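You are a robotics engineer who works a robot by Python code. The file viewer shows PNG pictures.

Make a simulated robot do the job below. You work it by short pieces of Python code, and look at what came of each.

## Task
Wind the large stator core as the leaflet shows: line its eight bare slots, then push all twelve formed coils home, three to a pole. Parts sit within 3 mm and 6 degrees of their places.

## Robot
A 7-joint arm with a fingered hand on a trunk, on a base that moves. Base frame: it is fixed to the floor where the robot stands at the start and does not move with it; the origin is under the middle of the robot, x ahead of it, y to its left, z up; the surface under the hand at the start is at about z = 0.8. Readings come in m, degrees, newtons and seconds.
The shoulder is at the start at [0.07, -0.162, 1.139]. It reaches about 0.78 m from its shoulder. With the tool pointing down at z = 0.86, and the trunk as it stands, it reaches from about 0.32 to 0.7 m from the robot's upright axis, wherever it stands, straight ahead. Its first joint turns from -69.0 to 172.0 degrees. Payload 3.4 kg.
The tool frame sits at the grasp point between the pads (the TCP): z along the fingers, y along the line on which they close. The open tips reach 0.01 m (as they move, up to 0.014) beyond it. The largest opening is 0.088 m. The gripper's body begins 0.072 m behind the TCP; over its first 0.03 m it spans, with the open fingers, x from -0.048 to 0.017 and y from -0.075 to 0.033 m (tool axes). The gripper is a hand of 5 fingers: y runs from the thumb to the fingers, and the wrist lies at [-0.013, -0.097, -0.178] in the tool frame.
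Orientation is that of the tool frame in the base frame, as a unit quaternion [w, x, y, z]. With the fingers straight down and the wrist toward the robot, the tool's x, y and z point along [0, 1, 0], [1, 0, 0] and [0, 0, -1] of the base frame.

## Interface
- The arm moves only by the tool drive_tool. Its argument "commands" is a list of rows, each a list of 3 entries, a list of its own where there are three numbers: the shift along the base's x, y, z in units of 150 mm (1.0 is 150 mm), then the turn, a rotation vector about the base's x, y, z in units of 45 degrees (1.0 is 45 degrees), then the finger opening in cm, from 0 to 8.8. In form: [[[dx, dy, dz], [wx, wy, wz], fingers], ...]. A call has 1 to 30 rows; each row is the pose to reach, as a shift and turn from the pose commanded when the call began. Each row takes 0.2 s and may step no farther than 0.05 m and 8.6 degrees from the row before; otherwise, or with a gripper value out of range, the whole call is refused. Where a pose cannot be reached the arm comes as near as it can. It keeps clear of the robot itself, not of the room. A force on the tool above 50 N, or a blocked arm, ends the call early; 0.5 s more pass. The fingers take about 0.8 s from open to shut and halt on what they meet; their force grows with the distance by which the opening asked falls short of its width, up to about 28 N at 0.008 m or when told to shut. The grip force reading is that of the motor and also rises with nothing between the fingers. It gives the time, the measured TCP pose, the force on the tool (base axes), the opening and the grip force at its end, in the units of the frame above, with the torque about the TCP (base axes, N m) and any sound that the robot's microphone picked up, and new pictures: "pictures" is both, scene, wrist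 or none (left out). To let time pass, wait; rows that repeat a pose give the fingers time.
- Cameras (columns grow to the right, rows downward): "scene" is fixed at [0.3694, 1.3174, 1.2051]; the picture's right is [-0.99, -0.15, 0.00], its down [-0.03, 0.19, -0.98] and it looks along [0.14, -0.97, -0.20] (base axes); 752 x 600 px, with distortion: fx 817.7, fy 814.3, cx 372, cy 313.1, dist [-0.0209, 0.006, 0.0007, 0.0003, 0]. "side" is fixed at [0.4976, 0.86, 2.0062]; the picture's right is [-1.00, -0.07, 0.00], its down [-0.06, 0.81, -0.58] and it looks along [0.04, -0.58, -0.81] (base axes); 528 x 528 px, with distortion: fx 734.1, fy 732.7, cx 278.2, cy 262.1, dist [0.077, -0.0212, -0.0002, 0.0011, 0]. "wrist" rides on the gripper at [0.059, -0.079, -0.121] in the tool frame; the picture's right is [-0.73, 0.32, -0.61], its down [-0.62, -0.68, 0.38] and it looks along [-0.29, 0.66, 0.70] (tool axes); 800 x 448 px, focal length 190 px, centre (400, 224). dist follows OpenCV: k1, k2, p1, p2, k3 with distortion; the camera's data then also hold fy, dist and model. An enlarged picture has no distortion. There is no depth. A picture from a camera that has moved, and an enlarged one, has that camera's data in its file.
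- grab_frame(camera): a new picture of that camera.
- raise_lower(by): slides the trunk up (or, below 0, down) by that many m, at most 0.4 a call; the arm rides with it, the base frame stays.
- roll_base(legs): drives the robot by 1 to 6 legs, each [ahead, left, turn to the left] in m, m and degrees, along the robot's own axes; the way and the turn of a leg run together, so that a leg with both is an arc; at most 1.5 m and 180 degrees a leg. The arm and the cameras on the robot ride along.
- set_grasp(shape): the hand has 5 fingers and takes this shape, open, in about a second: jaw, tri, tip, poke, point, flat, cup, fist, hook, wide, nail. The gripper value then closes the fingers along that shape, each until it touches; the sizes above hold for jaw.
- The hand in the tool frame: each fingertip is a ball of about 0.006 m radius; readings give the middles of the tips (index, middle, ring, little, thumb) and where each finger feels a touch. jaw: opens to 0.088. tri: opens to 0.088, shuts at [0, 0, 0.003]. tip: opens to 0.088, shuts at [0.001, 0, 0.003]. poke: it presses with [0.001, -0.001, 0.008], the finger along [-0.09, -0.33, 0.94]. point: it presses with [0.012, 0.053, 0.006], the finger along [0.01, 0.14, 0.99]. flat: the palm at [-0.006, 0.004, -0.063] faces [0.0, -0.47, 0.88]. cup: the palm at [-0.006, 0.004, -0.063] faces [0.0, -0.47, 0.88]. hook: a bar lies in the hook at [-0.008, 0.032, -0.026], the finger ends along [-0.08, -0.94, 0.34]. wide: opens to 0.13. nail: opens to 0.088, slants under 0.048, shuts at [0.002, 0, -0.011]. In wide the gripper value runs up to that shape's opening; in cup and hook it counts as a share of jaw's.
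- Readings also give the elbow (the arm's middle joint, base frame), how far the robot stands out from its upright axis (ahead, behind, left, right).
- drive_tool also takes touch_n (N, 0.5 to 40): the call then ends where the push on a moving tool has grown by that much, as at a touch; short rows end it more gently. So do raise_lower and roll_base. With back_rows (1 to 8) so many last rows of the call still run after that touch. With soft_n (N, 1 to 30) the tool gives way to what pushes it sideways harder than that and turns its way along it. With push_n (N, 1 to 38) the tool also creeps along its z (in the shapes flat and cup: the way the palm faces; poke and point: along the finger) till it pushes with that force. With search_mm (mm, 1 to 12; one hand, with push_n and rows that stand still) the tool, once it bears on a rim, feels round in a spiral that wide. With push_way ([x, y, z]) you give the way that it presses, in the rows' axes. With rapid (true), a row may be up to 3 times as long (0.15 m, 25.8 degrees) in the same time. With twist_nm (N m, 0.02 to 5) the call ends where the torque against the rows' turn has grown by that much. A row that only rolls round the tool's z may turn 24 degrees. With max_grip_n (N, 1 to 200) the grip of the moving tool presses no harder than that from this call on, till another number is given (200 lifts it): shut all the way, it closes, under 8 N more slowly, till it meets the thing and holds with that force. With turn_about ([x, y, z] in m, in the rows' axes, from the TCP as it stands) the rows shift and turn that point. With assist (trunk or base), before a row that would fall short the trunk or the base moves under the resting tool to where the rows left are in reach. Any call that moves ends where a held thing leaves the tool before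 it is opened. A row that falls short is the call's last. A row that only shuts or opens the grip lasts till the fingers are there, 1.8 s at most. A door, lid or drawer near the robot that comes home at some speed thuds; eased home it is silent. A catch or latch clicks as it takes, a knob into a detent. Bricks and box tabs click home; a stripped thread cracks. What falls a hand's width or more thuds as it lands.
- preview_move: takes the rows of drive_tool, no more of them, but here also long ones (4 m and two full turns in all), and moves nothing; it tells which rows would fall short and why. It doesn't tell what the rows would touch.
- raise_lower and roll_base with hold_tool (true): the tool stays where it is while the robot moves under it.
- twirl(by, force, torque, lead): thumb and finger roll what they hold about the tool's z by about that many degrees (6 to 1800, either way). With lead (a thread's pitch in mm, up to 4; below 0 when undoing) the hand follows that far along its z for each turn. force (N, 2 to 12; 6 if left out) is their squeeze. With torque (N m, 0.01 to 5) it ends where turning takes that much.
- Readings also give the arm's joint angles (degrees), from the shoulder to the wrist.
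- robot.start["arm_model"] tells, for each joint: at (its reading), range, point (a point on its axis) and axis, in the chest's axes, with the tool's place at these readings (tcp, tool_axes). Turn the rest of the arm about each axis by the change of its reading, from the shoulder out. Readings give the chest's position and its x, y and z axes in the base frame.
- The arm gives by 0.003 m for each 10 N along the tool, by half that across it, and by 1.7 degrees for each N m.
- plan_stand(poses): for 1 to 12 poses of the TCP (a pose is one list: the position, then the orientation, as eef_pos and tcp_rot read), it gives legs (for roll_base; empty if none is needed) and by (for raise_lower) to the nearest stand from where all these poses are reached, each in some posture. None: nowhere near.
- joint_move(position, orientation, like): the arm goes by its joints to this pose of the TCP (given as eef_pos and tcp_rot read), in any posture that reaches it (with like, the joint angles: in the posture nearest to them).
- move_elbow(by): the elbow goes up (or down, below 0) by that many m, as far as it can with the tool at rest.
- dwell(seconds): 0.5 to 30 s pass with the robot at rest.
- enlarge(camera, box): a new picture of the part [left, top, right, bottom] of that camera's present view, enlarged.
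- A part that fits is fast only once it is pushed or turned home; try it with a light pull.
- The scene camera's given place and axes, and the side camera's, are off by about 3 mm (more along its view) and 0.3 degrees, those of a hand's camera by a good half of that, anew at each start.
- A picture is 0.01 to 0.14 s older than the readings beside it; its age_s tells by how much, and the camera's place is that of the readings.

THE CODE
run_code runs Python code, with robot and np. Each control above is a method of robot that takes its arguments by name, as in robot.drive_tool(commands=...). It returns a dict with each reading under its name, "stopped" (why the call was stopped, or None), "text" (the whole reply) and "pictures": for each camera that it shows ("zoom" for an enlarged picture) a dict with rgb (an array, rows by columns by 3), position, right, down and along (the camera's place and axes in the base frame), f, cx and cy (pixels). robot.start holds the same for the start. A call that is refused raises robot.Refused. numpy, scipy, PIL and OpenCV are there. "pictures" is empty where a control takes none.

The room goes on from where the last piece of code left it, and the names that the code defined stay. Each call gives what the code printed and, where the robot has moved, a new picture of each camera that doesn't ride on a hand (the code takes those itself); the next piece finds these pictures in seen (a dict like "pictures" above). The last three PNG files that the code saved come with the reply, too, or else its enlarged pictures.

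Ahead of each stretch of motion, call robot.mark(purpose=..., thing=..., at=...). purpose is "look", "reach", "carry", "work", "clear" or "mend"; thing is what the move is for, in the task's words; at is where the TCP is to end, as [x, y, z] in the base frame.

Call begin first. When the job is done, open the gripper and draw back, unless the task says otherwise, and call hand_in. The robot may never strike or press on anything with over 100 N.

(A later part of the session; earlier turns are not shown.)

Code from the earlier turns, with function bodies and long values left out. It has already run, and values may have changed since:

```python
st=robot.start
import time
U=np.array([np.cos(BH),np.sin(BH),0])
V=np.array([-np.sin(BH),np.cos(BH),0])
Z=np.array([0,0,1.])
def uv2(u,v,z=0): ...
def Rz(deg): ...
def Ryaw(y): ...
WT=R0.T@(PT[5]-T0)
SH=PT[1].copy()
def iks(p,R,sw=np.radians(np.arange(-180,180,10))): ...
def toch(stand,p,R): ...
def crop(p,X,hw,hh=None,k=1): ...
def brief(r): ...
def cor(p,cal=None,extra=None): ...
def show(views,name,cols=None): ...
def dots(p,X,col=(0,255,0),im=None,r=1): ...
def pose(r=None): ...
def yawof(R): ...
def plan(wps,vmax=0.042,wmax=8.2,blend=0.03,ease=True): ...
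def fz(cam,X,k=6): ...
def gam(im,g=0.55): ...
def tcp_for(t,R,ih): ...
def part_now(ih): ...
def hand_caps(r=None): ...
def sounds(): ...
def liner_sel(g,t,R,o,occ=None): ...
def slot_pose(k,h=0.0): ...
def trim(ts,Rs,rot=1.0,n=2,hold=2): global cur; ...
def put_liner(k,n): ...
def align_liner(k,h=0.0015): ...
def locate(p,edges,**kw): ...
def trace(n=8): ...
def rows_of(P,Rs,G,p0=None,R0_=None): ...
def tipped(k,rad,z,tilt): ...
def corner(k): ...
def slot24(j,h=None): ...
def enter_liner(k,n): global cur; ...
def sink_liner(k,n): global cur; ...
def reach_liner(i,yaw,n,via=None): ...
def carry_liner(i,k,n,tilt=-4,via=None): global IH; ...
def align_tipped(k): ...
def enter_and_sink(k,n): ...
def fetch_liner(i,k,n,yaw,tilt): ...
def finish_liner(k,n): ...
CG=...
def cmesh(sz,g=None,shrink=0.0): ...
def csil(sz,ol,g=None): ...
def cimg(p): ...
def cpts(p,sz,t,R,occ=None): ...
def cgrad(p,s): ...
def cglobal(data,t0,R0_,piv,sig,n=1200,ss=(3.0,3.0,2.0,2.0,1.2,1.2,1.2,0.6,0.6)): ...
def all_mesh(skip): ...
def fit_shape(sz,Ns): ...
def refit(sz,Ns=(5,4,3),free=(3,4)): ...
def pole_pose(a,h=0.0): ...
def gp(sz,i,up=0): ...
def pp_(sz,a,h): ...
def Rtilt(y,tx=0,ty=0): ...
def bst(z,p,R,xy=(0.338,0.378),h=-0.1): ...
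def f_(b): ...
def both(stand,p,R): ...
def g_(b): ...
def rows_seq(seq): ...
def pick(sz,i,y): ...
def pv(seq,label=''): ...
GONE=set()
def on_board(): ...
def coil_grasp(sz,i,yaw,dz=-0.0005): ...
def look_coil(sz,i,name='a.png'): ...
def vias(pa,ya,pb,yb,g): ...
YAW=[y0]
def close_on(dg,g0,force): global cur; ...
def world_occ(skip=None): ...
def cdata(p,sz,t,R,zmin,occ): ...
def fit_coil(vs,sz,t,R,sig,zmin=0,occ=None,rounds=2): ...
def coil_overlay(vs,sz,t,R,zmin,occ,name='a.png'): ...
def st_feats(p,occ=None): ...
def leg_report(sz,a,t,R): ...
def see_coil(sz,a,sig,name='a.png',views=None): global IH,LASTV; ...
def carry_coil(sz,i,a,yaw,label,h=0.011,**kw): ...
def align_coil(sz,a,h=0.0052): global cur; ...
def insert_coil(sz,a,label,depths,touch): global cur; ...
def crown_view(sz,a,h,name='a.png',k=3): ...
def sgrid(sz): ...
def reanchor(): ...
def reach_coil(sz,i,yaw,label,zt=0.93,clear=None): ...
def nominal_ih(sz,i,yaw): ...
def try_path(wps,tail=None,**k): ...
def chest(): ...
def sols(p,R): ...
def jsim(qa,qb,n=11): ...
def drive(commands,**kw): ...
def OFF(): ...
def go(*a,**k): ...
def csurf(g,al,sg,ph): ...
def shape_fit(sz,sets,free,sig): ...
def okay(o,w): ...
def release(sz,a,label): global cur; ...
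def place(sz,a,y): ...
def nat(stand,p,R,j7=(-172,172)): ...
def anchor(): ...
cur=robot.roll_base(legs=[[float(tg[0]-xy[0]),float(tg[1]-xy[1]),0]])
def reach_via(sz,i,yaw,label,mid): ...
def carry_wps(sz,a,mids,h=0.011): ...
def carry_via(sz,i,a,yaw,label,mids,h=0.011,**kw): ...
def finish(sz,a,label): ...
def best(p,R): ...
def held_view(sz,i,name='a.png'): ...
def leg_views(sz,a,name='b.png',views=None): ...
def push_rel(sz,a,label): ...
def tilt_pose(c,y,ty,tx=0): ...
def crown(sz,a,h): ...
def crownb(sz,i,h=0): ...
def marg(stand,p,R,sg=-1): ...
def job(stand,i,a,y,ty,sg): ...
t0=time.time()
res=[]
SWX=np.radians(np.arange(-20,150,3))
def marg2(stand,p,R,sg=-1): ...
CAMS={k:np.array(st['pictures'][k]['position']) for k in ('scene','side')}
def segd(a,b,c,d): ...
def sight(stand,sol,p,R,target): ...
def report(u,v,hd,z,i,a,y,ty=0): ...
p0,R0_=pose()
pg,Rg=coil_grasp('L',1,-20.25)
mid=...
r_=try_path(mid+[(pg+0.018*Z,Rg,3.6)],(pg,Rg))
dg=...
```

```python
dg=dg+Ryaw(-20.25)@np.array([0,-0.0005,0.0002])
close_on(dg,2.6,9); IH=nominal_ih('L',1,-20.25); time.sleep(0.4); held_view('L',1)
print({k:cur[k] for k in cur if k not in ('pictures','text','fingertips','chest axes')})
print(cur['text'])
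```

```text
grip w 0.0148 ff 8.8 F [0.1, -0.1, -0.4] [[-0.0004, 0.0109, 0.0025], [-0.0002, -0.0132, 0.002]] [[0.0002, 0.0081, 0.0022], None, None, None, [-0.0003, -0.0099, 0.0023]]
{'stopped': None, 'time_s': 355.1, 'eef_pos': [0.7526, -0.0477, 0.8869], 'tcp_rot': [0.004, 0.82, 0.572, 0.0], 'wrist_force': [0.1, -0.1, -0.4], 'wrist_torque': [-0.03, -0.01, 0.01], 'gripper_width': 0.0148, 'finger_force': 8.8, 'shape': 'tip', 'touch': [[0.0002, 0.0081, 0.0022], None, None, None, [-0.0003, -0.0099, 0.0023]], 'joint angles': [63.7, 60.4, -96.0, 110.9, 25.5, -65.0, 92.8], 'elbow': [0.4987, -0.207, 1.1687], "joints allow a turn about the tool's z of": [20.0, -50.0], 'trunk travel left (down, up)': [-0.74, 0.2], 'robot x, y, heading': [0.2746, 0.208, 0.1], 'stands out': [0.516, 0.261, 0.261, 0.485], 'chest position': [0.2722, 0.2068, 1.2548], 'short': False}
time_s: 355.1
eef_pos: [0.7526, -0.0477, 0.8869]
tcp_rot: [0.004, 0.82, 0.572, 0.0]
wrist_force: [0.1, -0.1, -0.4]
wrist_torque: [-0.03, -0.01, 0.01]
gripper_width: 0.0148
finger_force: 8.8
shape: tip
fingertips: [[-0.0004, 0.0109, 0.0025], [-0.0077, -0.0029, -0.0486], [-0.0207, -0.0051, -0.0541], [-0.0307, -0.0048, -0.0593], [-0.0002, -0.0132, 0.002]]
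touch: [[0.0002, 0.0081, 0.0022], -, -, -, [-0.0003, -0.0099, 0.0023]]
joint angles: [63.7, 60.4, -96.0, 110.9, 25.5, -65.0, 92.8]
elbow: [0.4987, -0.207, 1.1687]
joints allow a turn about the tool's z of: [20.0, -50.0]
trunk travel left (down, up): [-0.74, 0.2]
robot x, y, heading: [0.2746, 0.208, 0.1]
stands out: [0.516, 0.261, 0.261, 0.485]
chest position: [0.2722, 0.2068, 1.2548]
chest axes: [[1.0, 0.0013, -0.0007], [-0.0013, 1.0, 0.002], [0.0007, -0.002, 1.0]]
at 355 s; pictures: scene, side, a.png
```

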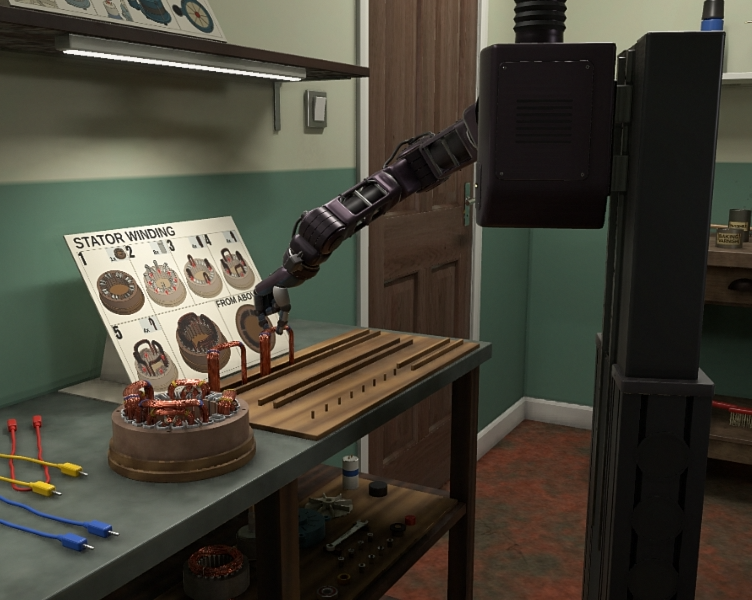

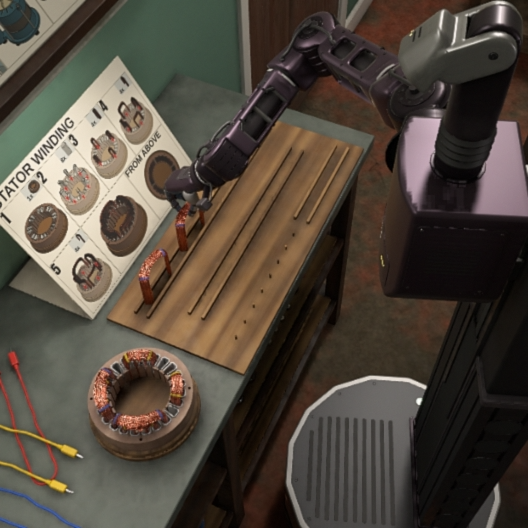

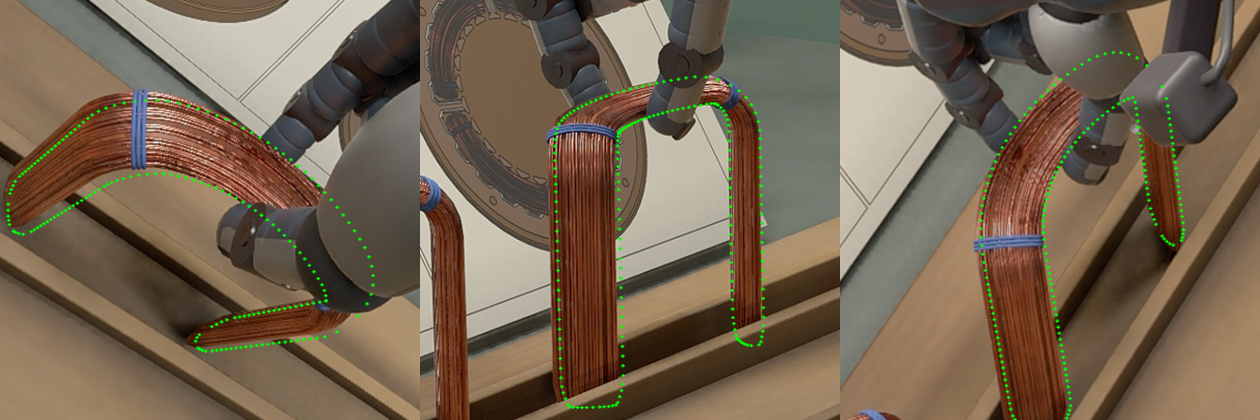

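```python
ph,Rh=tcp_for(*pole_pose(191,0.011),IH)
robot.mark(purpose='carry',thing='third large coil',at=list(map(float,ph)))
cur=robot.raise_lower(by=0.135); brief(cur); GONE.add(('L',1))
if not cur['stopped'] and cur['gripper_width']>0.01:
    cur=robot.roll_base(legs=[[0.059,0.171,12]]); brief(cur)
    time.sleep(1.0); anchor(); b=np.array(cur['robot x, y, heading']); print(b,np.r_[b[:2],0]@U,np.r_[b[:2],0]@V,chest()[0],cur['touch'],sounds())
    p0,R0_=pose(); YAW[0]=yawof(R0_); print(p0@U,p0@V,p0[2],YAW[0])
    print(best(ph,Rh),best(ph+0.04*Z,Rh),best(ph-0.06*Z,Rh))
```

```text
{'stopped': None, 'time_s': 357.3, 'eef_pos': [0.7525, -0.0478, 1.0217], 'tcp_rot': [0.004, 0.82, 0.572, 0.0], 'wrist_force': [-0.6, 0.1, -1.1], 'gripper_width': 0.0144, 'finger_force': 8.8, 'joint angles': [63.6, 60.4, -96.0, 110.8, 25.4, -64.9, 92.7]}
{'stopped': None, 'time_s': 359.5, 'eef_pos': [0.8367, 0.2365, 1.022], 'tcp_rot': [0.004, 0.754, 0.657, 0.002], 'wrist_force': [0.1, 0.8, -0.8], 'gripper_width': 0.0144, 'finger_force': 9.3, 'joint angles': [63.7, 60.4, -96.0, 110.9, 25.5, -64.9, 92.7]}
[ 0.3131  0.389  12.3   ] 0.16158430720097372 0.4724861073792343 [0.3138 0.3855 1.3897] [[-0.0004, 0.0084, 0.0026], None, None, None, [0.0003, -0.0107, 0.0018]] []
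0.7057964508269902 0.5077898285708606 1.022 -7.864731801218372
[(12.8, [80, 26, -131, 79, 122, -68, -140]), (12.8, [80, 26, -131, 79, -58, 68, 40])] [(11.7, [86, 28, -132, 86, 124, -69, -137]), (11.7, [86, 28, -132, 86, -56, 69, 43])] [(13.5, [70, 21, -130, 65, 121, -68, -146]), (13.5, [70, 21, -130, 65, -59, 68, 34])]
at 360 s; pictures: scene, side
```

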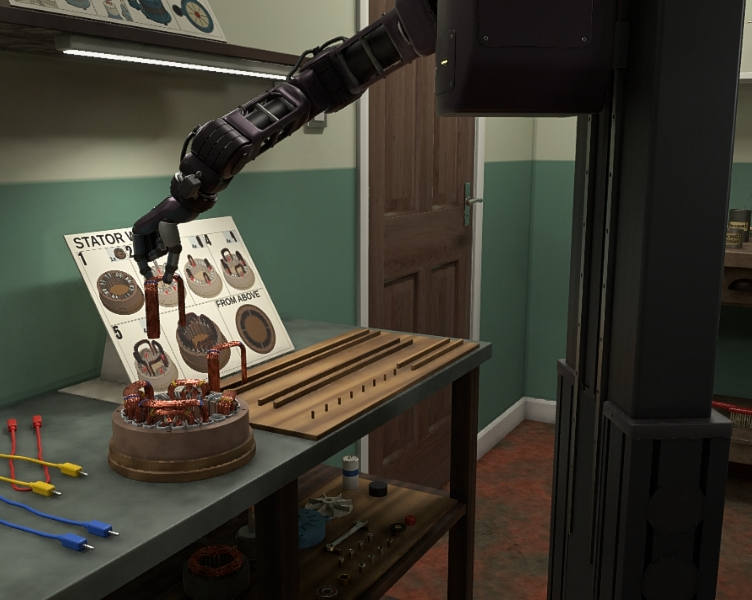

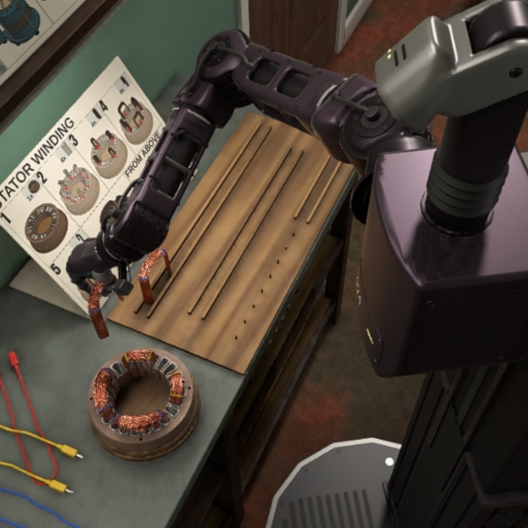

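```python
def hang_view(sz,name='a.png'):
    t,R=part_now(IH); c=t+R@np.array([-0.004,0,CG[sz][3]*0.5e-3]); vs=[cor(fz('scene',c,5)),cor(fz('side',c,5))]
    for p in vs: p['caps']=hand_caps()
    t1,R1=fit_coil(vs,sz,t,R,np.r_[[3e-3]*3,0.05,0.05,0.1]); ims=[]
    for p in vs:
        px=p['f']/((c-p['position'])@p['along']); hw=int(0.06*px); q=crop(p,c,hw,hw,210/hw); ims.append(dots(q,cpts(p,sz,t1,R1)[2]@R1.T+t1,im=gam(q['rgb'],0.7)))
    show(ims,name); return t1,R1
t1,R1=hang_view('L')
ph,Rh=tcp_for(*pole_pose(191,0.011),IH); p0,R0_=pose(); up=ph[2]-0.011+0.050; B_=np.r_[ph[:2],up]
for f1,f2 in [(0.33,0.66),(0.45,0.85),(0.55,0.95)]:
    wps=[(p0+(B_-p0)*f1,Ryaw(-8+66),0),(p0+(B_-p0)*f2,Ryaw(-8+133),0),(B_,Rh,0),(ph+0.01*Z,Rh,0)]
    print(f1,f2,try_path(wps,(ph,Rh)))
```

```text
fit [('scene', 129, 165), ('side', 86, 94)] crown moved [-0.   0.6  2.6] [-1.3 -0.  -1.1] sd [0.08 0.18 0.08] [0.14 0.09 0.06]
0.33 0.66 (27, 'every row is in reach')
0.45 0.85 (27, 'every row is in reach')
0.55 0.95 (27, 'every row is in reach')
at 360 s; pictures: scene, side, a.png
```

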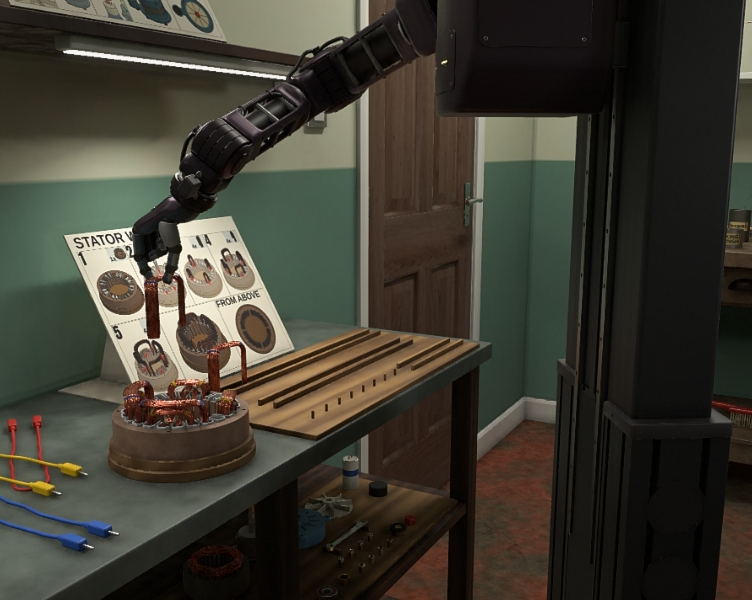

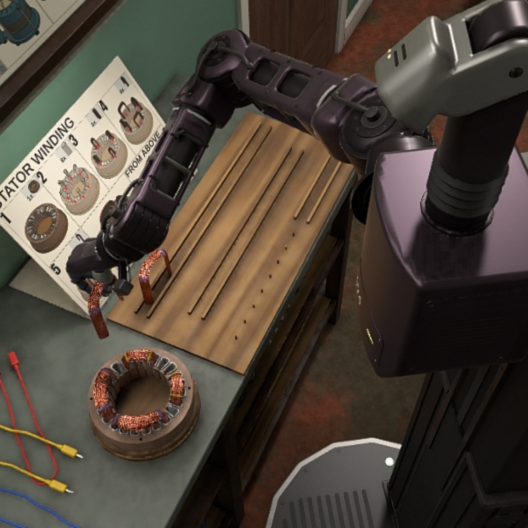

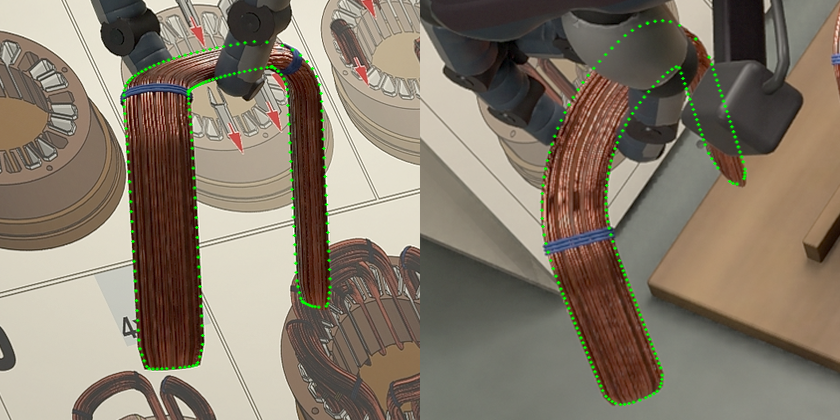

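```python
robot.mark(purpose='carry',thing='third large coil',at=list(map(float,ph)))
wps=[(p0+(B_-p0)*0.36,Ryaw(58),0),(p0+(B_-p0)*0.70,Ryaw(125),0),(B_,Rh,0),(ph+0.01*Z,Rh,0)]
go(wps,tail=(ph,Rh,0,3),vmax=0.036,blend=0.015,check=True,hold=1,true=True); time.sleep(0.6); YAW[0]=190.8
print(cur['joint angles'],cur['elbow'],cur['touch'])
o,w=see_coil('L',191,np.r_[[1.5e-3]*3,0.05,0.05,0.1])
```

```text
rows 30 stop None err mm [1.7 0.9 0.5] deg [ 0.47  0.21 -0.26] F [-0.1, 0.3, -1.8] w 0.0144 ff 9.0 t 365.7
[75.4, 28.5, -122.2, 79.1, 115.3, -73.3, -137.1] [0.7043, 0.1805, 1.3017] [[0.0003, 0.0073, 0.003], None, None, None, [-0.0004, -0.0101, 0.002]]
 wrist [ 0.59 -1.48  1.63 -0.08 -0.57 -0.71] 0.11 0.93 127 in tool [  58.1  -78.6 -122.2]
  scene [-0.02  0.01] 0.1 0.86
  side [-0.04  0.03] 0.11 1.0
 fit [('wrist', 85, 130), ('scene', 63, 85), ('side', 49, 78)] crown moved [-2.5 -1.4  0.7] [ 1.7  0.3 -1.9] sd [0.06 0.1  0.09] [0.11 0.07 0.05]
 legs (radial,across,z) mm [[0.83, -2.09, 13.69], [0.45, -3.21, 10.67]] | about radial -2.24, across -0.08, turn -2.17
at 366 s; pictures: scene, side, a.png
```

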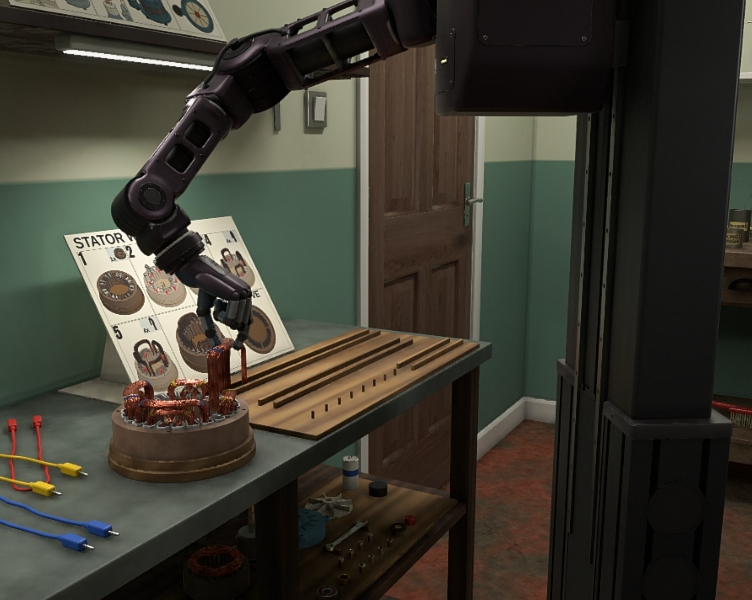

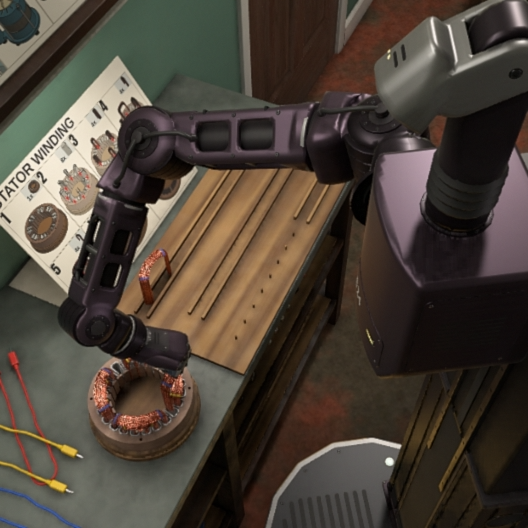

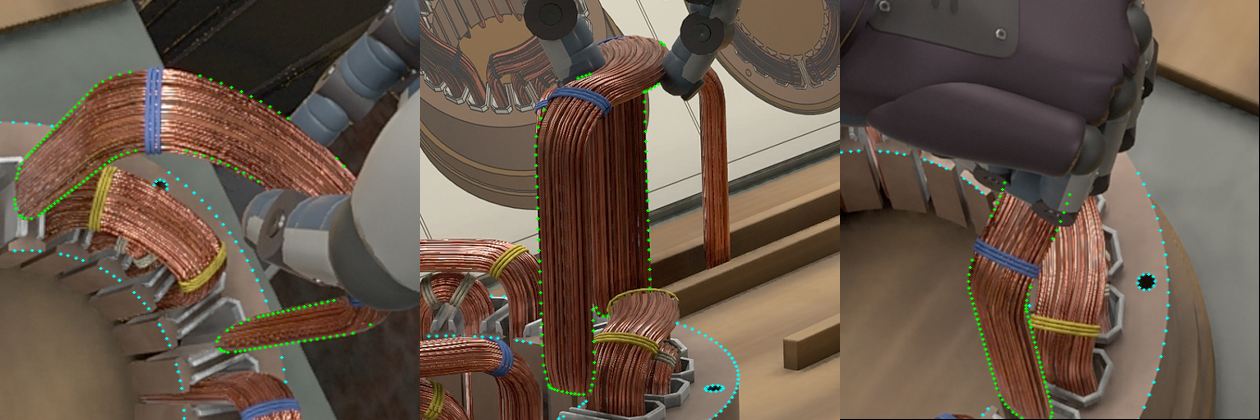

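```python
def pv_insert(a):
    PP=[tcp_for(*pole_pose(a,h),IH) for h in (0.008,0.0052,-0.005,-0.02,-0.035,-0.0493)]
    tx=robot.preview_move(commands=rows_of([x for x,y in PP],[y for x,y in PP],[0]*len(PP)))['text'].split('\nfingertips')[0][:200]; print(tx,best(*PP[1])[0],best(*PP[-1])[0]); return tx.startswith('every')
if pv_insert(191): finish('L',191,'third large coil')
```

```text
every row is in reach (11.6, [79, 24, -131, 77, 121, -69, -140]) (12.1, [70, 19, -130, 64, 120, -69, -146])
align F [-0.3, -0.4, -1.1] None 0.0144 366.8 [74.8, 26.1, -123.1, 77.4, 113.6, -74.4, -136.8]
 wrist [ 1.05 -1.99  2.27 -0.15 -0.96 -0.65] 0.11 0.87 124 in tool [  57.9  -77.7 -122.2]
  scene [0.02 0.06] 0.11 0.86
  side [-0.02  0.  ] 0.15 0.98
 fit [('wrist', 88, 125), ('scene', 57, 78), ('side', 42, 76)] crown moved [-1.   0.1  0. ] [0.2 0.2 0.1] sd [0.06 0.1  0.08] [0.12 0.08 0.05]
 legs (radial,across,z) mm [[-0.01, 0.23, 5.96], [-0.22, 0.41, 5.98]] | about radial 0.02, across -0.16, turn 0.41
insert: legs at about -50.3 F [-0.2, -0.5, 0.2] | None w 0.0145 t 370.2 []
h -0.05030641600936847
open [-0.8, -0.3, 0.0] 0.0283 [] None
 wrist [-0.02 -1.57  1.17 -0.44 -0.08 -0.05] 0.03 0.72 25 in tool [  58.8  -79.1 -122.2]
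  scene [-0.01  0.01] 0.12 0.91
  side [0.06 0.03] 0.07 1.0
at 372 s; pictures: scene, side, a.png, b.png
```

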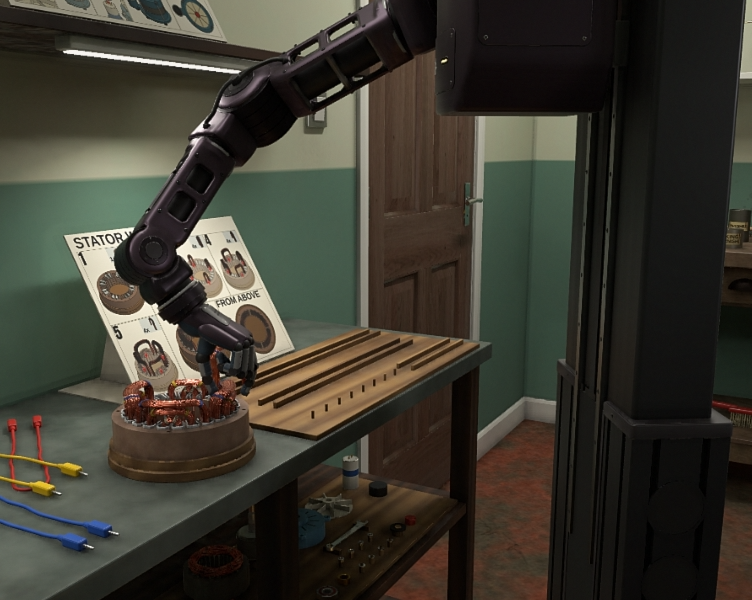

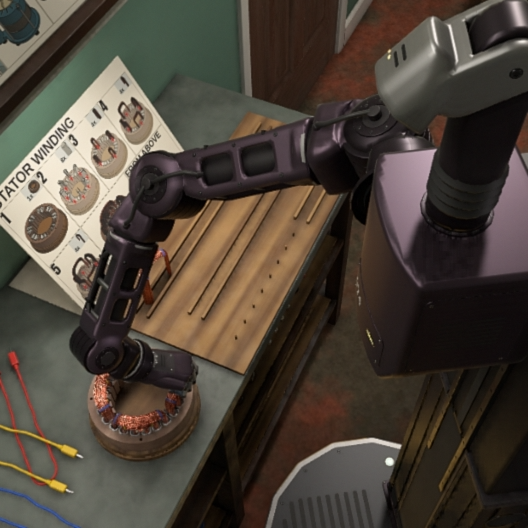

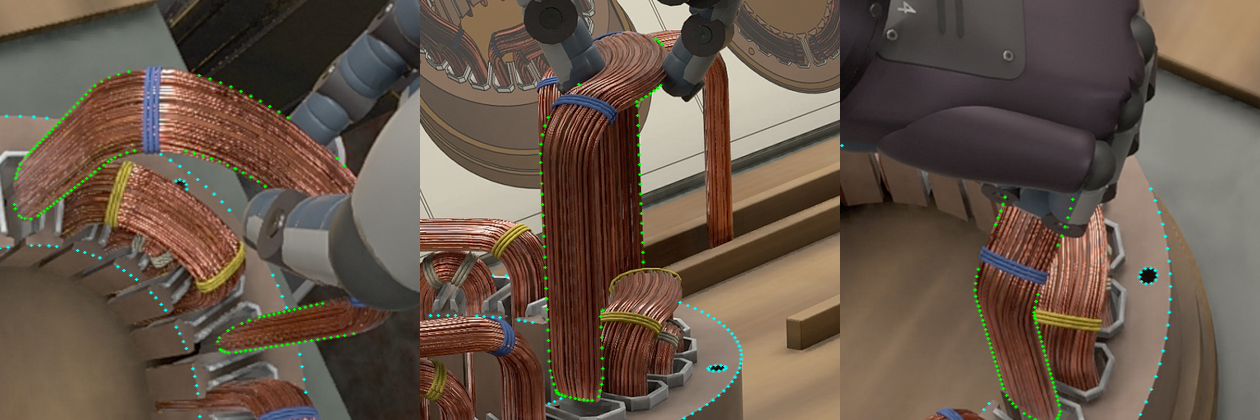

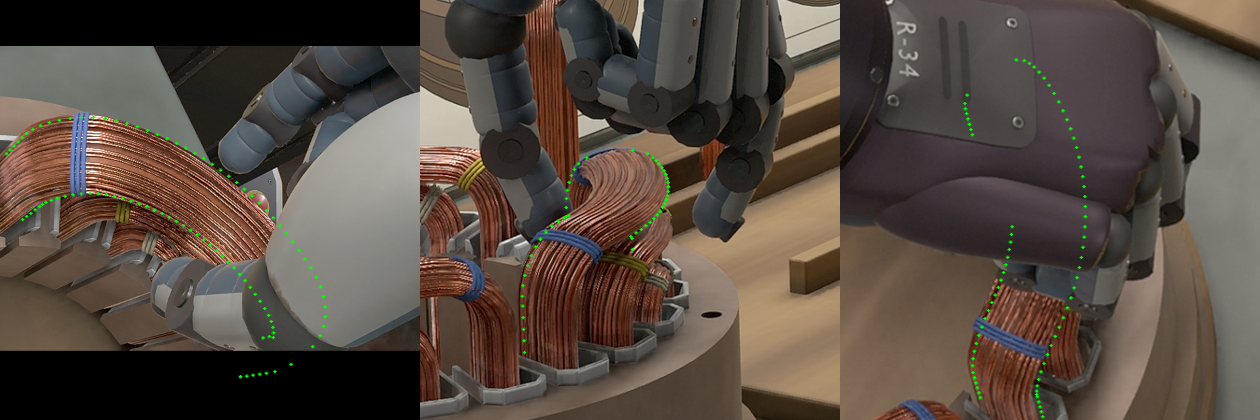

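```python
c,Rc=chest(); print(c)
for u in (0.0,0.03,0.06,0.09):
    for v in (0.52,0.58,0.64,0.70):
        s=uv2(u,v); stand=(s[0],s[1],12.3,c[2]); o=[]
        for h in (0.05,0.005,-0.05):
            p,R=tilt_pose(crown('L',-79,h),-79.2,0); b=marg2(stand,p,R); o.append(None if b is None else round(b[0]))
        print(u,v,o,None if b is None else (np.degrees(b[2]).round(0).astype(int).tolist(),[float(x) for x in sight(stand,b,p,R,crown('L',-79,-0.045))[0]]))
p0,R0_=pose(); pg,Rg=coil_grasp('L',0,-20.25); print(best(pg,Rg))
a_,b_=np.r_[p0[:2],0.935],np.r_[pg[:2],0.935]
mid=[(a_,R0_,3.0),(a_+(b_-a_)*0.3,Ryaw(120),3.2),(a_+(b_-a_)*0.62,Ryaw(50),3.2),(b_,Rg,3.6)]
print(try_path(mid+[(pg+0.018*Z,Rg,3.6)],(pg,Rg)))
```

```text
[0.3142 0.3869 1.3911]
0.0 0.52 [12, 15, None] None
0.0 0.58 [14, 17, 23] ([64, 29, -124, 39, 71, -58, 127], [0.1, -0.03])
0.0 0.64 [15, 19, 25] ([63, 38, -121, 46, 64, -56, 128], [0.1, -0.03])
0.0 0.7 [18, 22, 29] ([59, 46, -116, 48, 60, -52, 125], [0.1, -0.04])
0.03 0.52 [10, 14, 18] ([66, 23, -129, 44, 72, -62, 136], [0.1, -0.03])
0.03 0.58 [11, 15, 20] ([67, 34, -127, 54, 65, -61, 139], [0.1, -0.03])
0.03 0.64 [12, 17, 22] ([65, 43, -123, 59, 59, -59, 138], [0.1, -0.03])
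0.03 0.7 [15, 20, 25] ([61, 51, -118, 61, 54, -56, 135], [0.1, -0.03])
0.06 0.52 [9, 12, 16] ([69, 26, -131, 57, 69, -65, 146], [0.1, -0.03])
0.06 0.58 [9, 13, 17] ([69, 36, -129, 66, 61, -64, 147], [0.1, -0.03])
0.06 0.64 [10, 15, 19] ([66, 46, -125, 70, 54, -62, 146], [0.1, -0.03])
0.06 0.7 [13, 17, 23] ([64, 53, -124, 71, 50, -58, 144], [0.1, -0.03])
0.09 0.52 [7, 10, 14] ([71, 28, -133, 67, 66, -67, 154], [0.1, -0.03])
0.09 0.58 [7, 11, 15] ([70, 38, -131, 75, 58, -66, 155], [0.1, -0.03])
0.09 0.64 [7, 12, 16] ([69, 47, -131, 79, 52, -63, 154], [0.1, -0.03])
0.09 0.7 [10, 14, 20] ([64, 56, -125, 80, 46, -61, 150], [0.1, -0.03])
[(41.3, [46, 65, -101, 86, 7, -40, 115]), None]
(30, 'would fall short: row 25, 26, 27, 28, 29, 30 (row 25: joint 3, 5 at its end (1 is at the shoulder); short by 0')
at 372 s; pictures: scene, side
```

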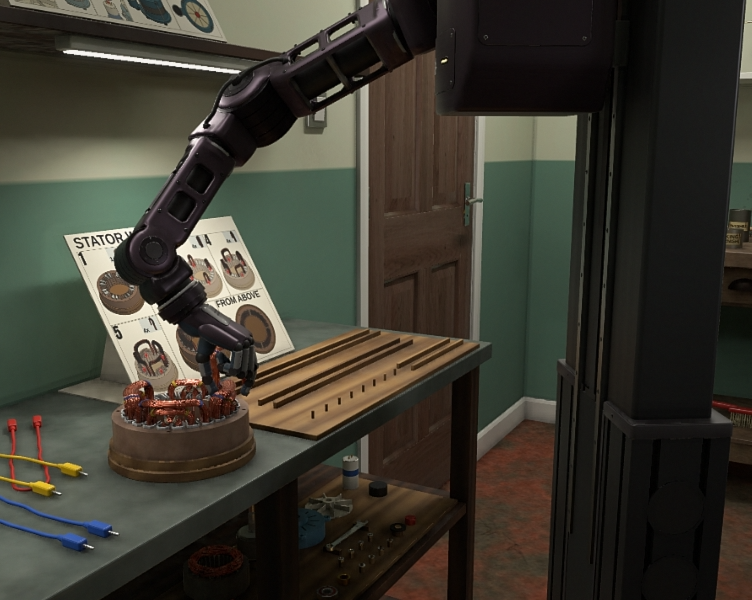

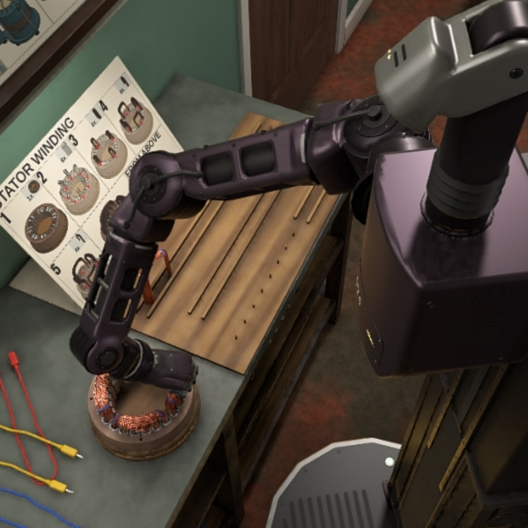

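```python
def j6path(wps):
    P,Rs,G=plan(wps,0.042,8.2,0.025); o=[]
    for p,R in list(zip(P,Rs))[::3]:
        c,Rc=chest(); s=[a for a in iks(Rc.T@(p-c),Rc.T@R,sw=np.radians([55])) if a[2][5]<0 and a[2][2]<0 and a[2][1]<np.radians(120)]
        o.append((int(yawof(R)),)+tuple(np.degrees(s[0][2][4:6]).round().astype(int).tolist()) if s else None)
    return o
for f1,f2,zz in [(0.3,0.62,0.935),(0.1,0.3,0.935),(0.15,0.4,0.95),(0.2,0.45,0.965),(0.05,0.15,0.94)]:
    a_,b_=np.r_[p0[:2],0.935],np.r_[pg[:2],0.935]; l=lambda f:np.r_[(a_+(b_-a_)*f)[:2],zz]
    mid=[(a_,R0_,3.0),(l(f1),Ryaw(120),3.2),(l(f2),Ryaw(50),3.2),(b_,Rg,3.6)]
    print(f1,f2,zz,try_path(mid+[(pg+0.018*Z,Rg,3.6)],(pg,Rg))); print('   ',j6path(mid+[(pg+0.018*Z,Rg,3.6)]))
```

```text
0.3 0.62 0.935 (30, 'would fall short: row 25, 26, 27, 28, 29, 30 (row 25: joint 3, 5 at its end (1 is at the shoulder); short by 0')
    [(-167, 120, -68), (171, 127, -64), (146, 133, -56), (122, 139, -46), (98, 142, -34), (74, 141, -20), (50, 103, -6), (26, 6, -14), (2, 4, -30), (-20, 10, -43)]
0.1 0.3 0.935 (30, 'would fall short: row 24, 25, 26, 27, 28, 29, 30 (row 24: joint 3, 5 at its end (1 is at the shoulder); short ')
    [(-167, 120, -68), (170, 128, -62), (146, 134, -52), (122, 138, -38), (98, 136, -23), (74, 105, -8), (50, 2, -15), (26, -3, -26), (2, 2, -36), (-20, 10, -43)]
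0.15 0.4 0.95 (30, 'would fall short: row 24, 25, 26, 27, 28, 29, 30 (row 24: joint 3, 5 at its end (1 is at the shoulder); short ')
    [(-167, 120, -68), (171, 127, -63), (146, 134, -53), (122, 137, -40), (98, 137, -26), (74, 119, -11), (50, 16, -11), (26, 1, -23), (2, 3, -34), (-20, 10, -43)]
0.2 0.45 0.965 (30, 'would fall short: row 24, 25, 26, 27, 28, 29, 30 (row 24: joint 3, 5 at its end (1 is at the shoulder); short ')
    [(-167, 120, -68), (171, 127, -63), (146, 134, -54), (122, 138, -42), (98, 137, -28), (74, 123, -14), (50, 29, -10), (26, 4, -21), (2, 4, -34), (-20, 10, -43)]
0.05 0.15 0.94 (30, 'would fall short: row 24, 25, 26, 27, 28, 29, 30 (row 24: joint 3, 5 at its end (1 is at the shoulder); short ')
    [(-167, 120, -68), (170, 128, -62), (146, 134, -51), (122, 137, -36), (98, 132, -20), (74, 57, -7), (50, -4, -23), (26, -5, -31), (2, 1, -38), (-20, 10, -43)]
at 372 s; pictures: scene, side
```

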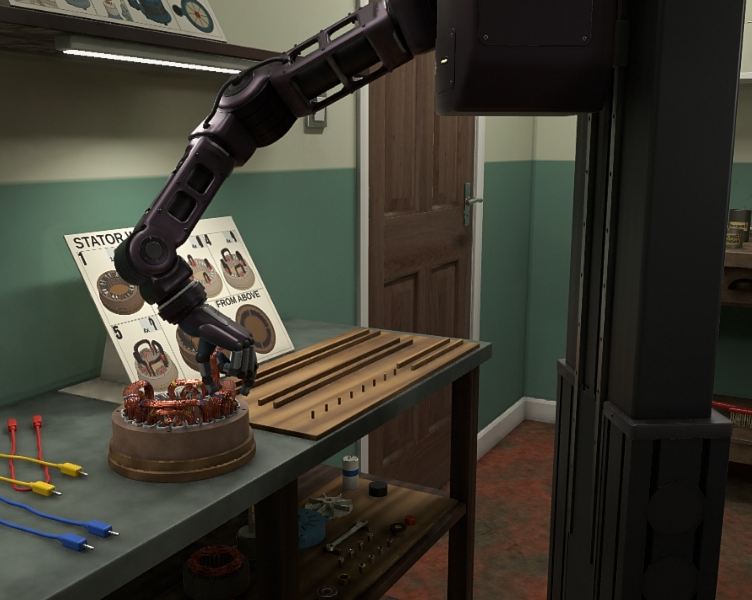

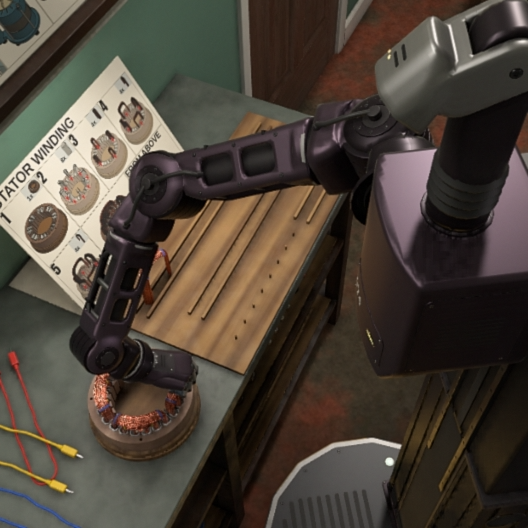

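```python
for f1,f2,zz,tx in [(0.3,0.62,0.945,10),(0.3,0.62,0.945,18),(0.35,0.7,0.97,10),(0.35,0.7,0.99,0)]:
    a_,b_=np.r_[p0[:2],0.935],np.r_[pg[:2],0.935]; l=lambda f:np.r_[(a_+(b_-a_)*f)[:2],zz]
    mid=[(a_,R0_,3.0),(l(f1),Rtilt(120,tx),3.2),(l(f2),Rtilt(50,tx),3.2),(b_,Rg,3.6)]
    print(f1,f2,zz,tx,try_path(mid+[(pg+0.018*Z,Rg,3.6)],(pg,Rg))); print('   ',j6path(mid+[(pg+0.018*Z,Rg,3.6)]))
```

```text
0.3 0.62 0.945 10 (30, 'every row is in reach')
    [(-167, 120, -68), (171, 123, -61), (147, 125, -51), (122, 122, -39), (98, 118, -29), (74, 106, -21), (50, 75, -16), (26, 30, -20), (2, 13, -31), (-20, 10, -43)]
0.3 0.62 0.945 18 (31, 'every row is in reach')
    [(-167, 120, -68), (171, 120, -60), (147, 116, -48), (123, 105, -36), (98, 99, -31), (74, 90, -26), (49, 75, -25), (25, 42, -24), (1, 19, -32), (-20, 10, -43)]
0.35 0.7 0.97 10 (30, 'every row is in reach')
    [(-167, 120, -68), (171, 123, -62), (147, 125, -52), (122, 123, -41), (98, 121, -32), (74, 112, -24), (50, 88, -18), (25, 38, -19), (2, 15, -31), (-20, 10, -43)]
0.35 0.7 0.99 0 (30, 'every row is in reach')
    [(-167, 120, -68), (171, 127, -64), (147, 133, -57), (122, 139, -48), (98, 141, -37), (74, 139, -24), (50, 112, -10), (26, 20, -14), (2, 7, -30), (-20, 10, -43)]
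at 372 s; pictures: scene, side
```

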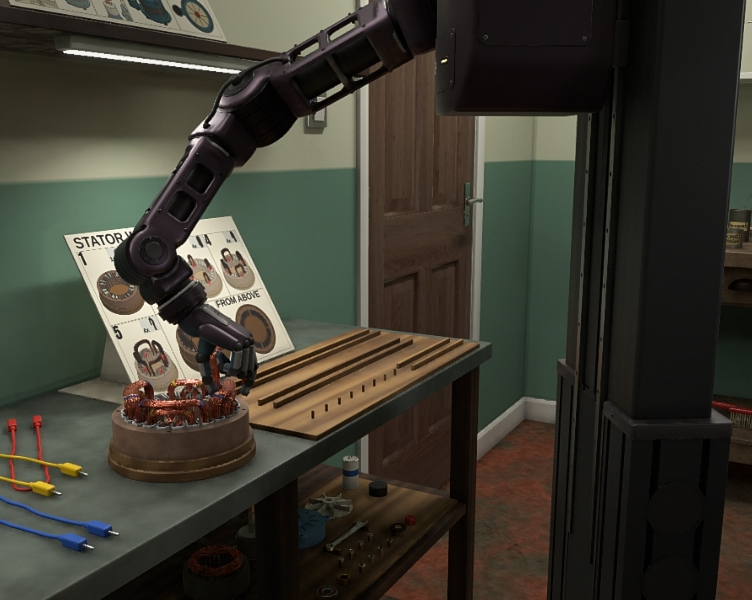

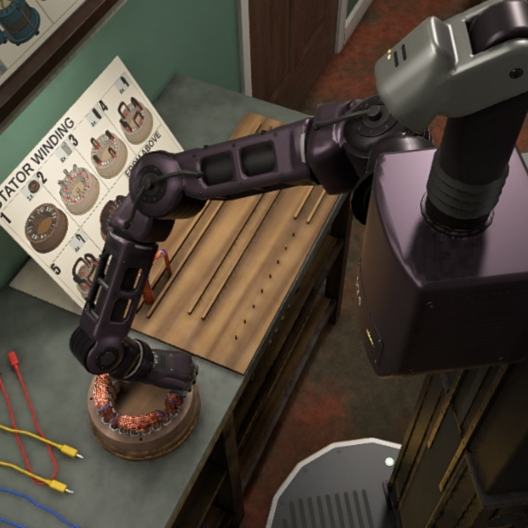

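```python
f1,f2,zz,tx=0.3,0.62,0.952,15
a_,b_=np.r_[p0[:2],0.933],np.r_[pg[:2],0.93]; l=lambda f:np.r_[(a_+(b_-a_)*f)[:2],zz]
mid=[(a_,R0_,3.0),(l(f1),Rtilt(120,tx),3.2),(l(f2),Rtilt(50,tx),3.2),(b_,Rg,3.6)]
r_=try_path(mid+[(pg+0.018*Z,Rg,3.6)],(pg,Rg)); print(r_)
if r_[1].startswith('every'): dg=reach_via('L',0,-20.25,'fourth large coil',mid)
```

```text
(30, 'every row is in reach')
rows 33 stop None err mm [0.9 0.5 0.5] deg [0.03 0.16 0.14] F [0.1, -0.2, 0.6] w 0.0329 ff 0.0 t 379.1
 wrist [ 0.41  1.08 -0.39  0.8  -0.2  -0.34] inliers 71 of 111 seen-read [-1.2 -0.6  0.1]
to go (tool axes) [0.13 0.3  0.57] [39.0, 65.3, -91.0, 87.2, 8.6, -41.1, 109.0]
at 379 s; pictures: scene, side, a.png
```

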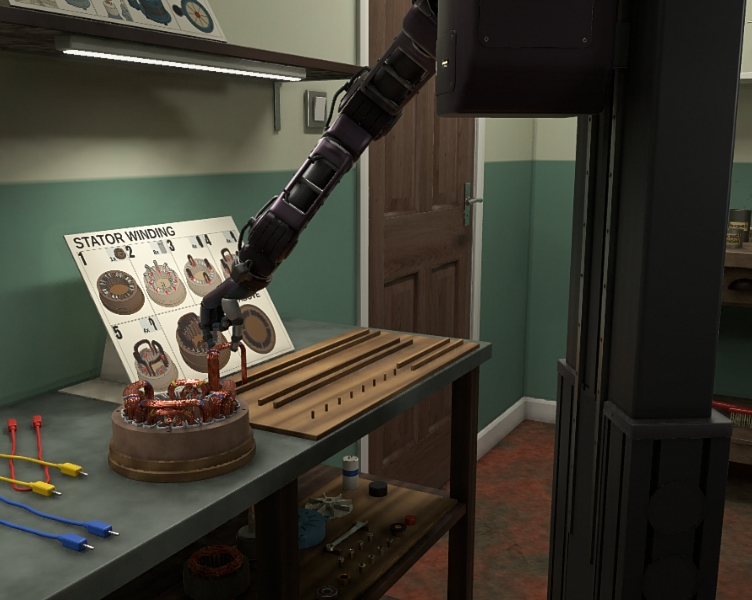

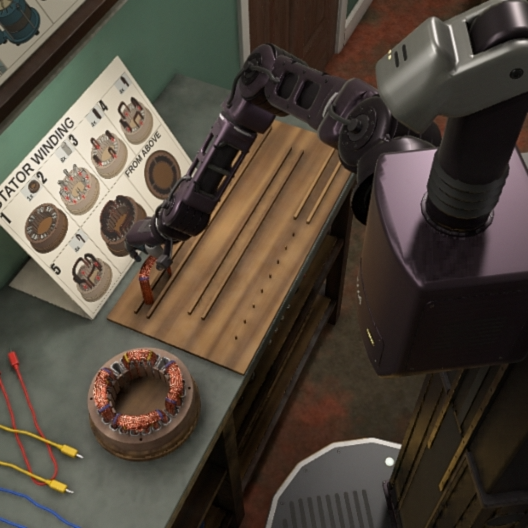

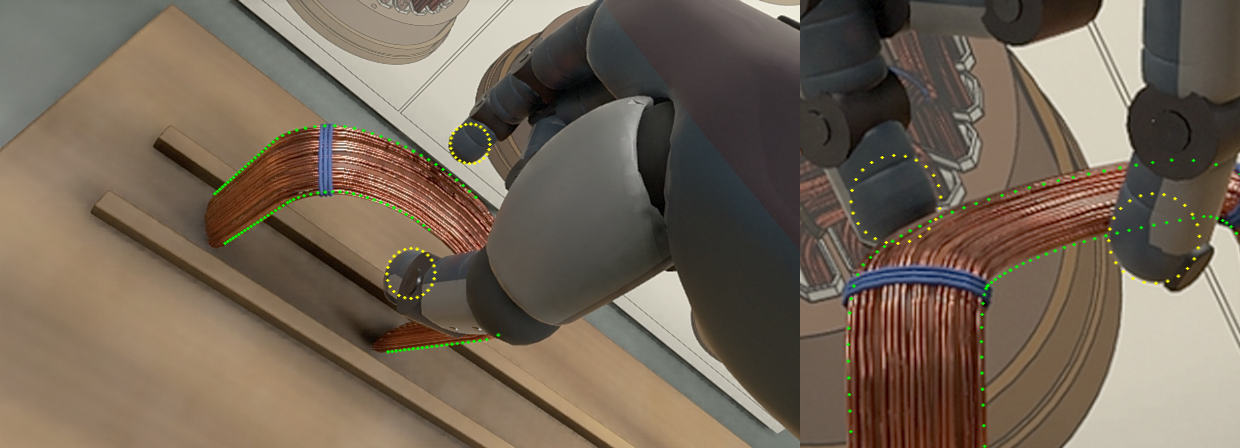

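```python
dg=dg+Ryaw(-20.25)@np.array([0,-0.0008,0.0])
close_on(dg,2.6,9); IH=nominal_ih('L',0,-20.25); time.sleep(0.4); held_view('L',0)
p0,R0_=pose(); wps=[(p0+0.035*Z,R0_,0),(p0+0.112*Z,Ryaw(-50),0)]; print(try_path(wps),j6path(wps),best(*wps[-1][:2])[0])
b=np.array(cur['robot x, y, heading']); d=uv2(0.04,0.61)-np.r_[b[:2],0]; leg=Rz(-b[2])@d; print(leg)
```

```text
grip w 0.0127 ff 8.8 F [-0.1, -0.2, 0.1] [[0.0013, 0.0124, 0.0042], [0.0001, -0.014, 0.0036]] [[-0.0002, 0.0087, 0.0039], None, None, None, [0.0007, -0.0094, 0.0025]]
(6, 'every row is in reach') [(-20, 10, -42), (-39, 26, -59)] (12.6, [82, 69, -125, 106, 34, -68, 128])
[-0.0294  0.1812  0.    ]
at 381 s; pictures: scene, side, a.png
```

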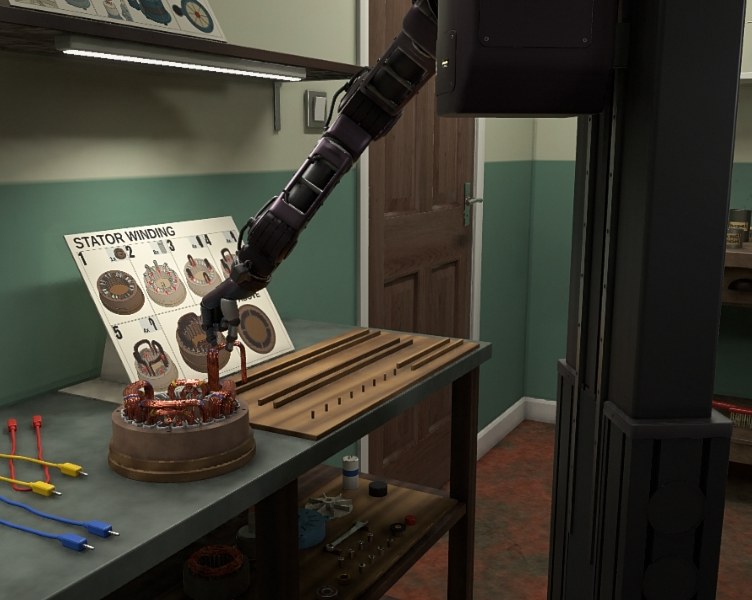

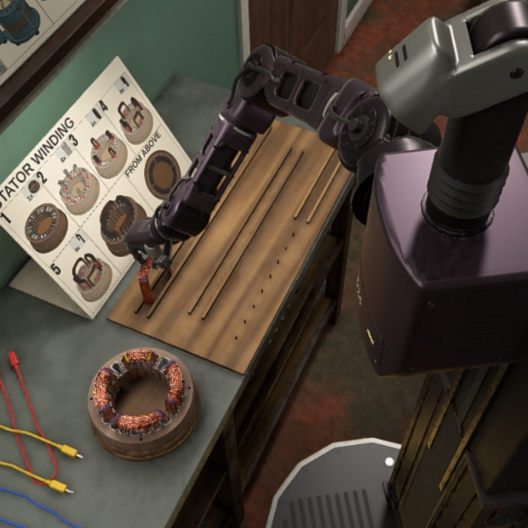

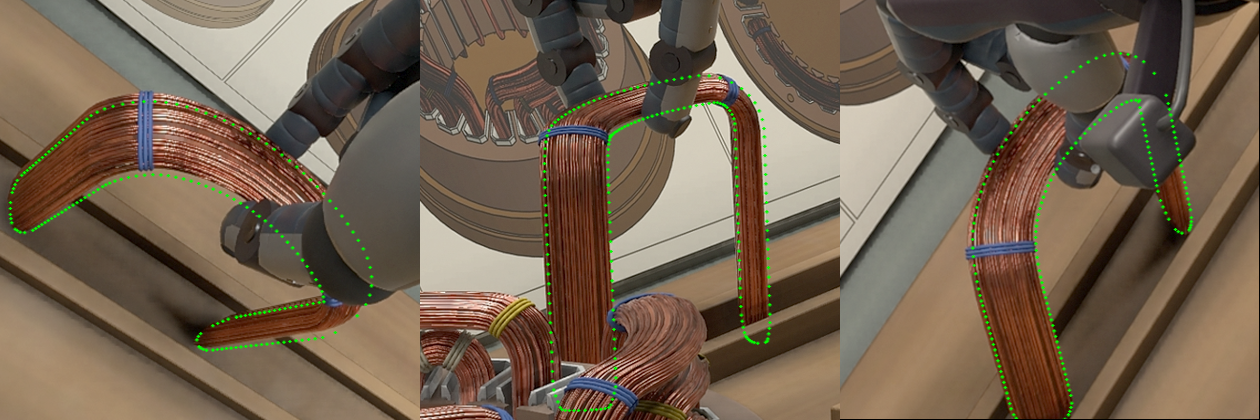

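```python
ph,Rh=tcp_for(*pole_pose(-79,0.011),IH)
robot.mark(purpose='carry',thing='fourth large coil',at=list(map(float,ph)))
go([(p0+0.035*Z,R0_,0),(p0+0.112*Z,Ryaw(-46),0)],vmax=0.03,blend=0.015,check=True,true=True); GONE.add(('L',0))
print(cur['gripper_width'],cur['touch'])
if cur['gripper_width']>0.009:
    cur=robot.roll_base(legs=[[float(leg[0]),float(leg[1]),0]]); brief(cur)
    time.sleep(1.0); anchor(); b=np.array(cur['robot x, y, heading']); print(b,np.r_[b[:2],0]@U,np.r_[b[:2],0]@V,chest()[0],cur['touch'],sounds())
    p0,R0_=pose(); YAW[0]=yawof(R0_); print(p0@U,p0@V,p0[2],YAW[0])
    print(best(ph,Rh),best(ph+0.04*Z,Rh),best(ph-0.06*Z,Rh))
    t1,R1=hang_view('L')
    up=ph[2]-0.011+0.050; B_=np.r_[ph[:2],up]; wps=[(B_,Rh,0),(ph+0.01*Z,Rh,0)]; print(try_path(wps,(ph,Rh)))
```

```text
rows 6 stop None err mm [ 0.2  1.1 -0.4] deg [ 0.34 -0.23  0.05] F [0.7, 0.6, -1.0] w 0.0145 ff 9.0 t 382.2
0.0145 [[0.0005, 0.0093, 0.0027], None, None, None, [0.0006, -0.0104, 0.0021]]
{'stopped': None, 'time_s': 384.4, 'eef_pos': [0.735, 0.2531, 1.0003], 'tcp_rot': [0.0, 0.927, 0.376, 0.002], 'wrist_force': [0.6, 0.5, -1.0], 'gripper_width': 0.0145, 'finger_force': 8.8, 'joint angles': [47.4, 72.6, -82.6, 107.3, 27.6, -72.9, 113.4]}
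[ 0.2426  0.5579 12.6   ] 0.03768628454494147 0.6071959436270944 [0.2457 0.5528 1.3888] [[0.0004, 0.0089, 0.0035], None, None, None, [0.001, -0.0102, 0.0022]] []
0.6045354737878561 0.48869363708983604 1.0003 -45.84427626320603
[(13.6, [80, 45, -132, 77, 61, -67, 145]), (13.6, [80, 45, -132, 77, -119, 67, -35])] [(10.9, [88, 48, -136, 84, 64, -70, 145]), (10.9, [88, 48, -136, 84, -116, 70, -35])] [(18.6, [67, 40, -126, 63, 60, -62, 142]), (18.6, [67, 40, -126, 63, -120, 62, -38])]
 fit [('scene', 149, 168), ('side', 78, 87)] crown moved [1.  0.2 1.2] [-1.6 -0.7 -1.6] sd [0.12 0.26 0.08] [0.2  0.12 0.11]
(7, 'every row is in reach')
at 384 s; pictures: scene, side, a.png
```

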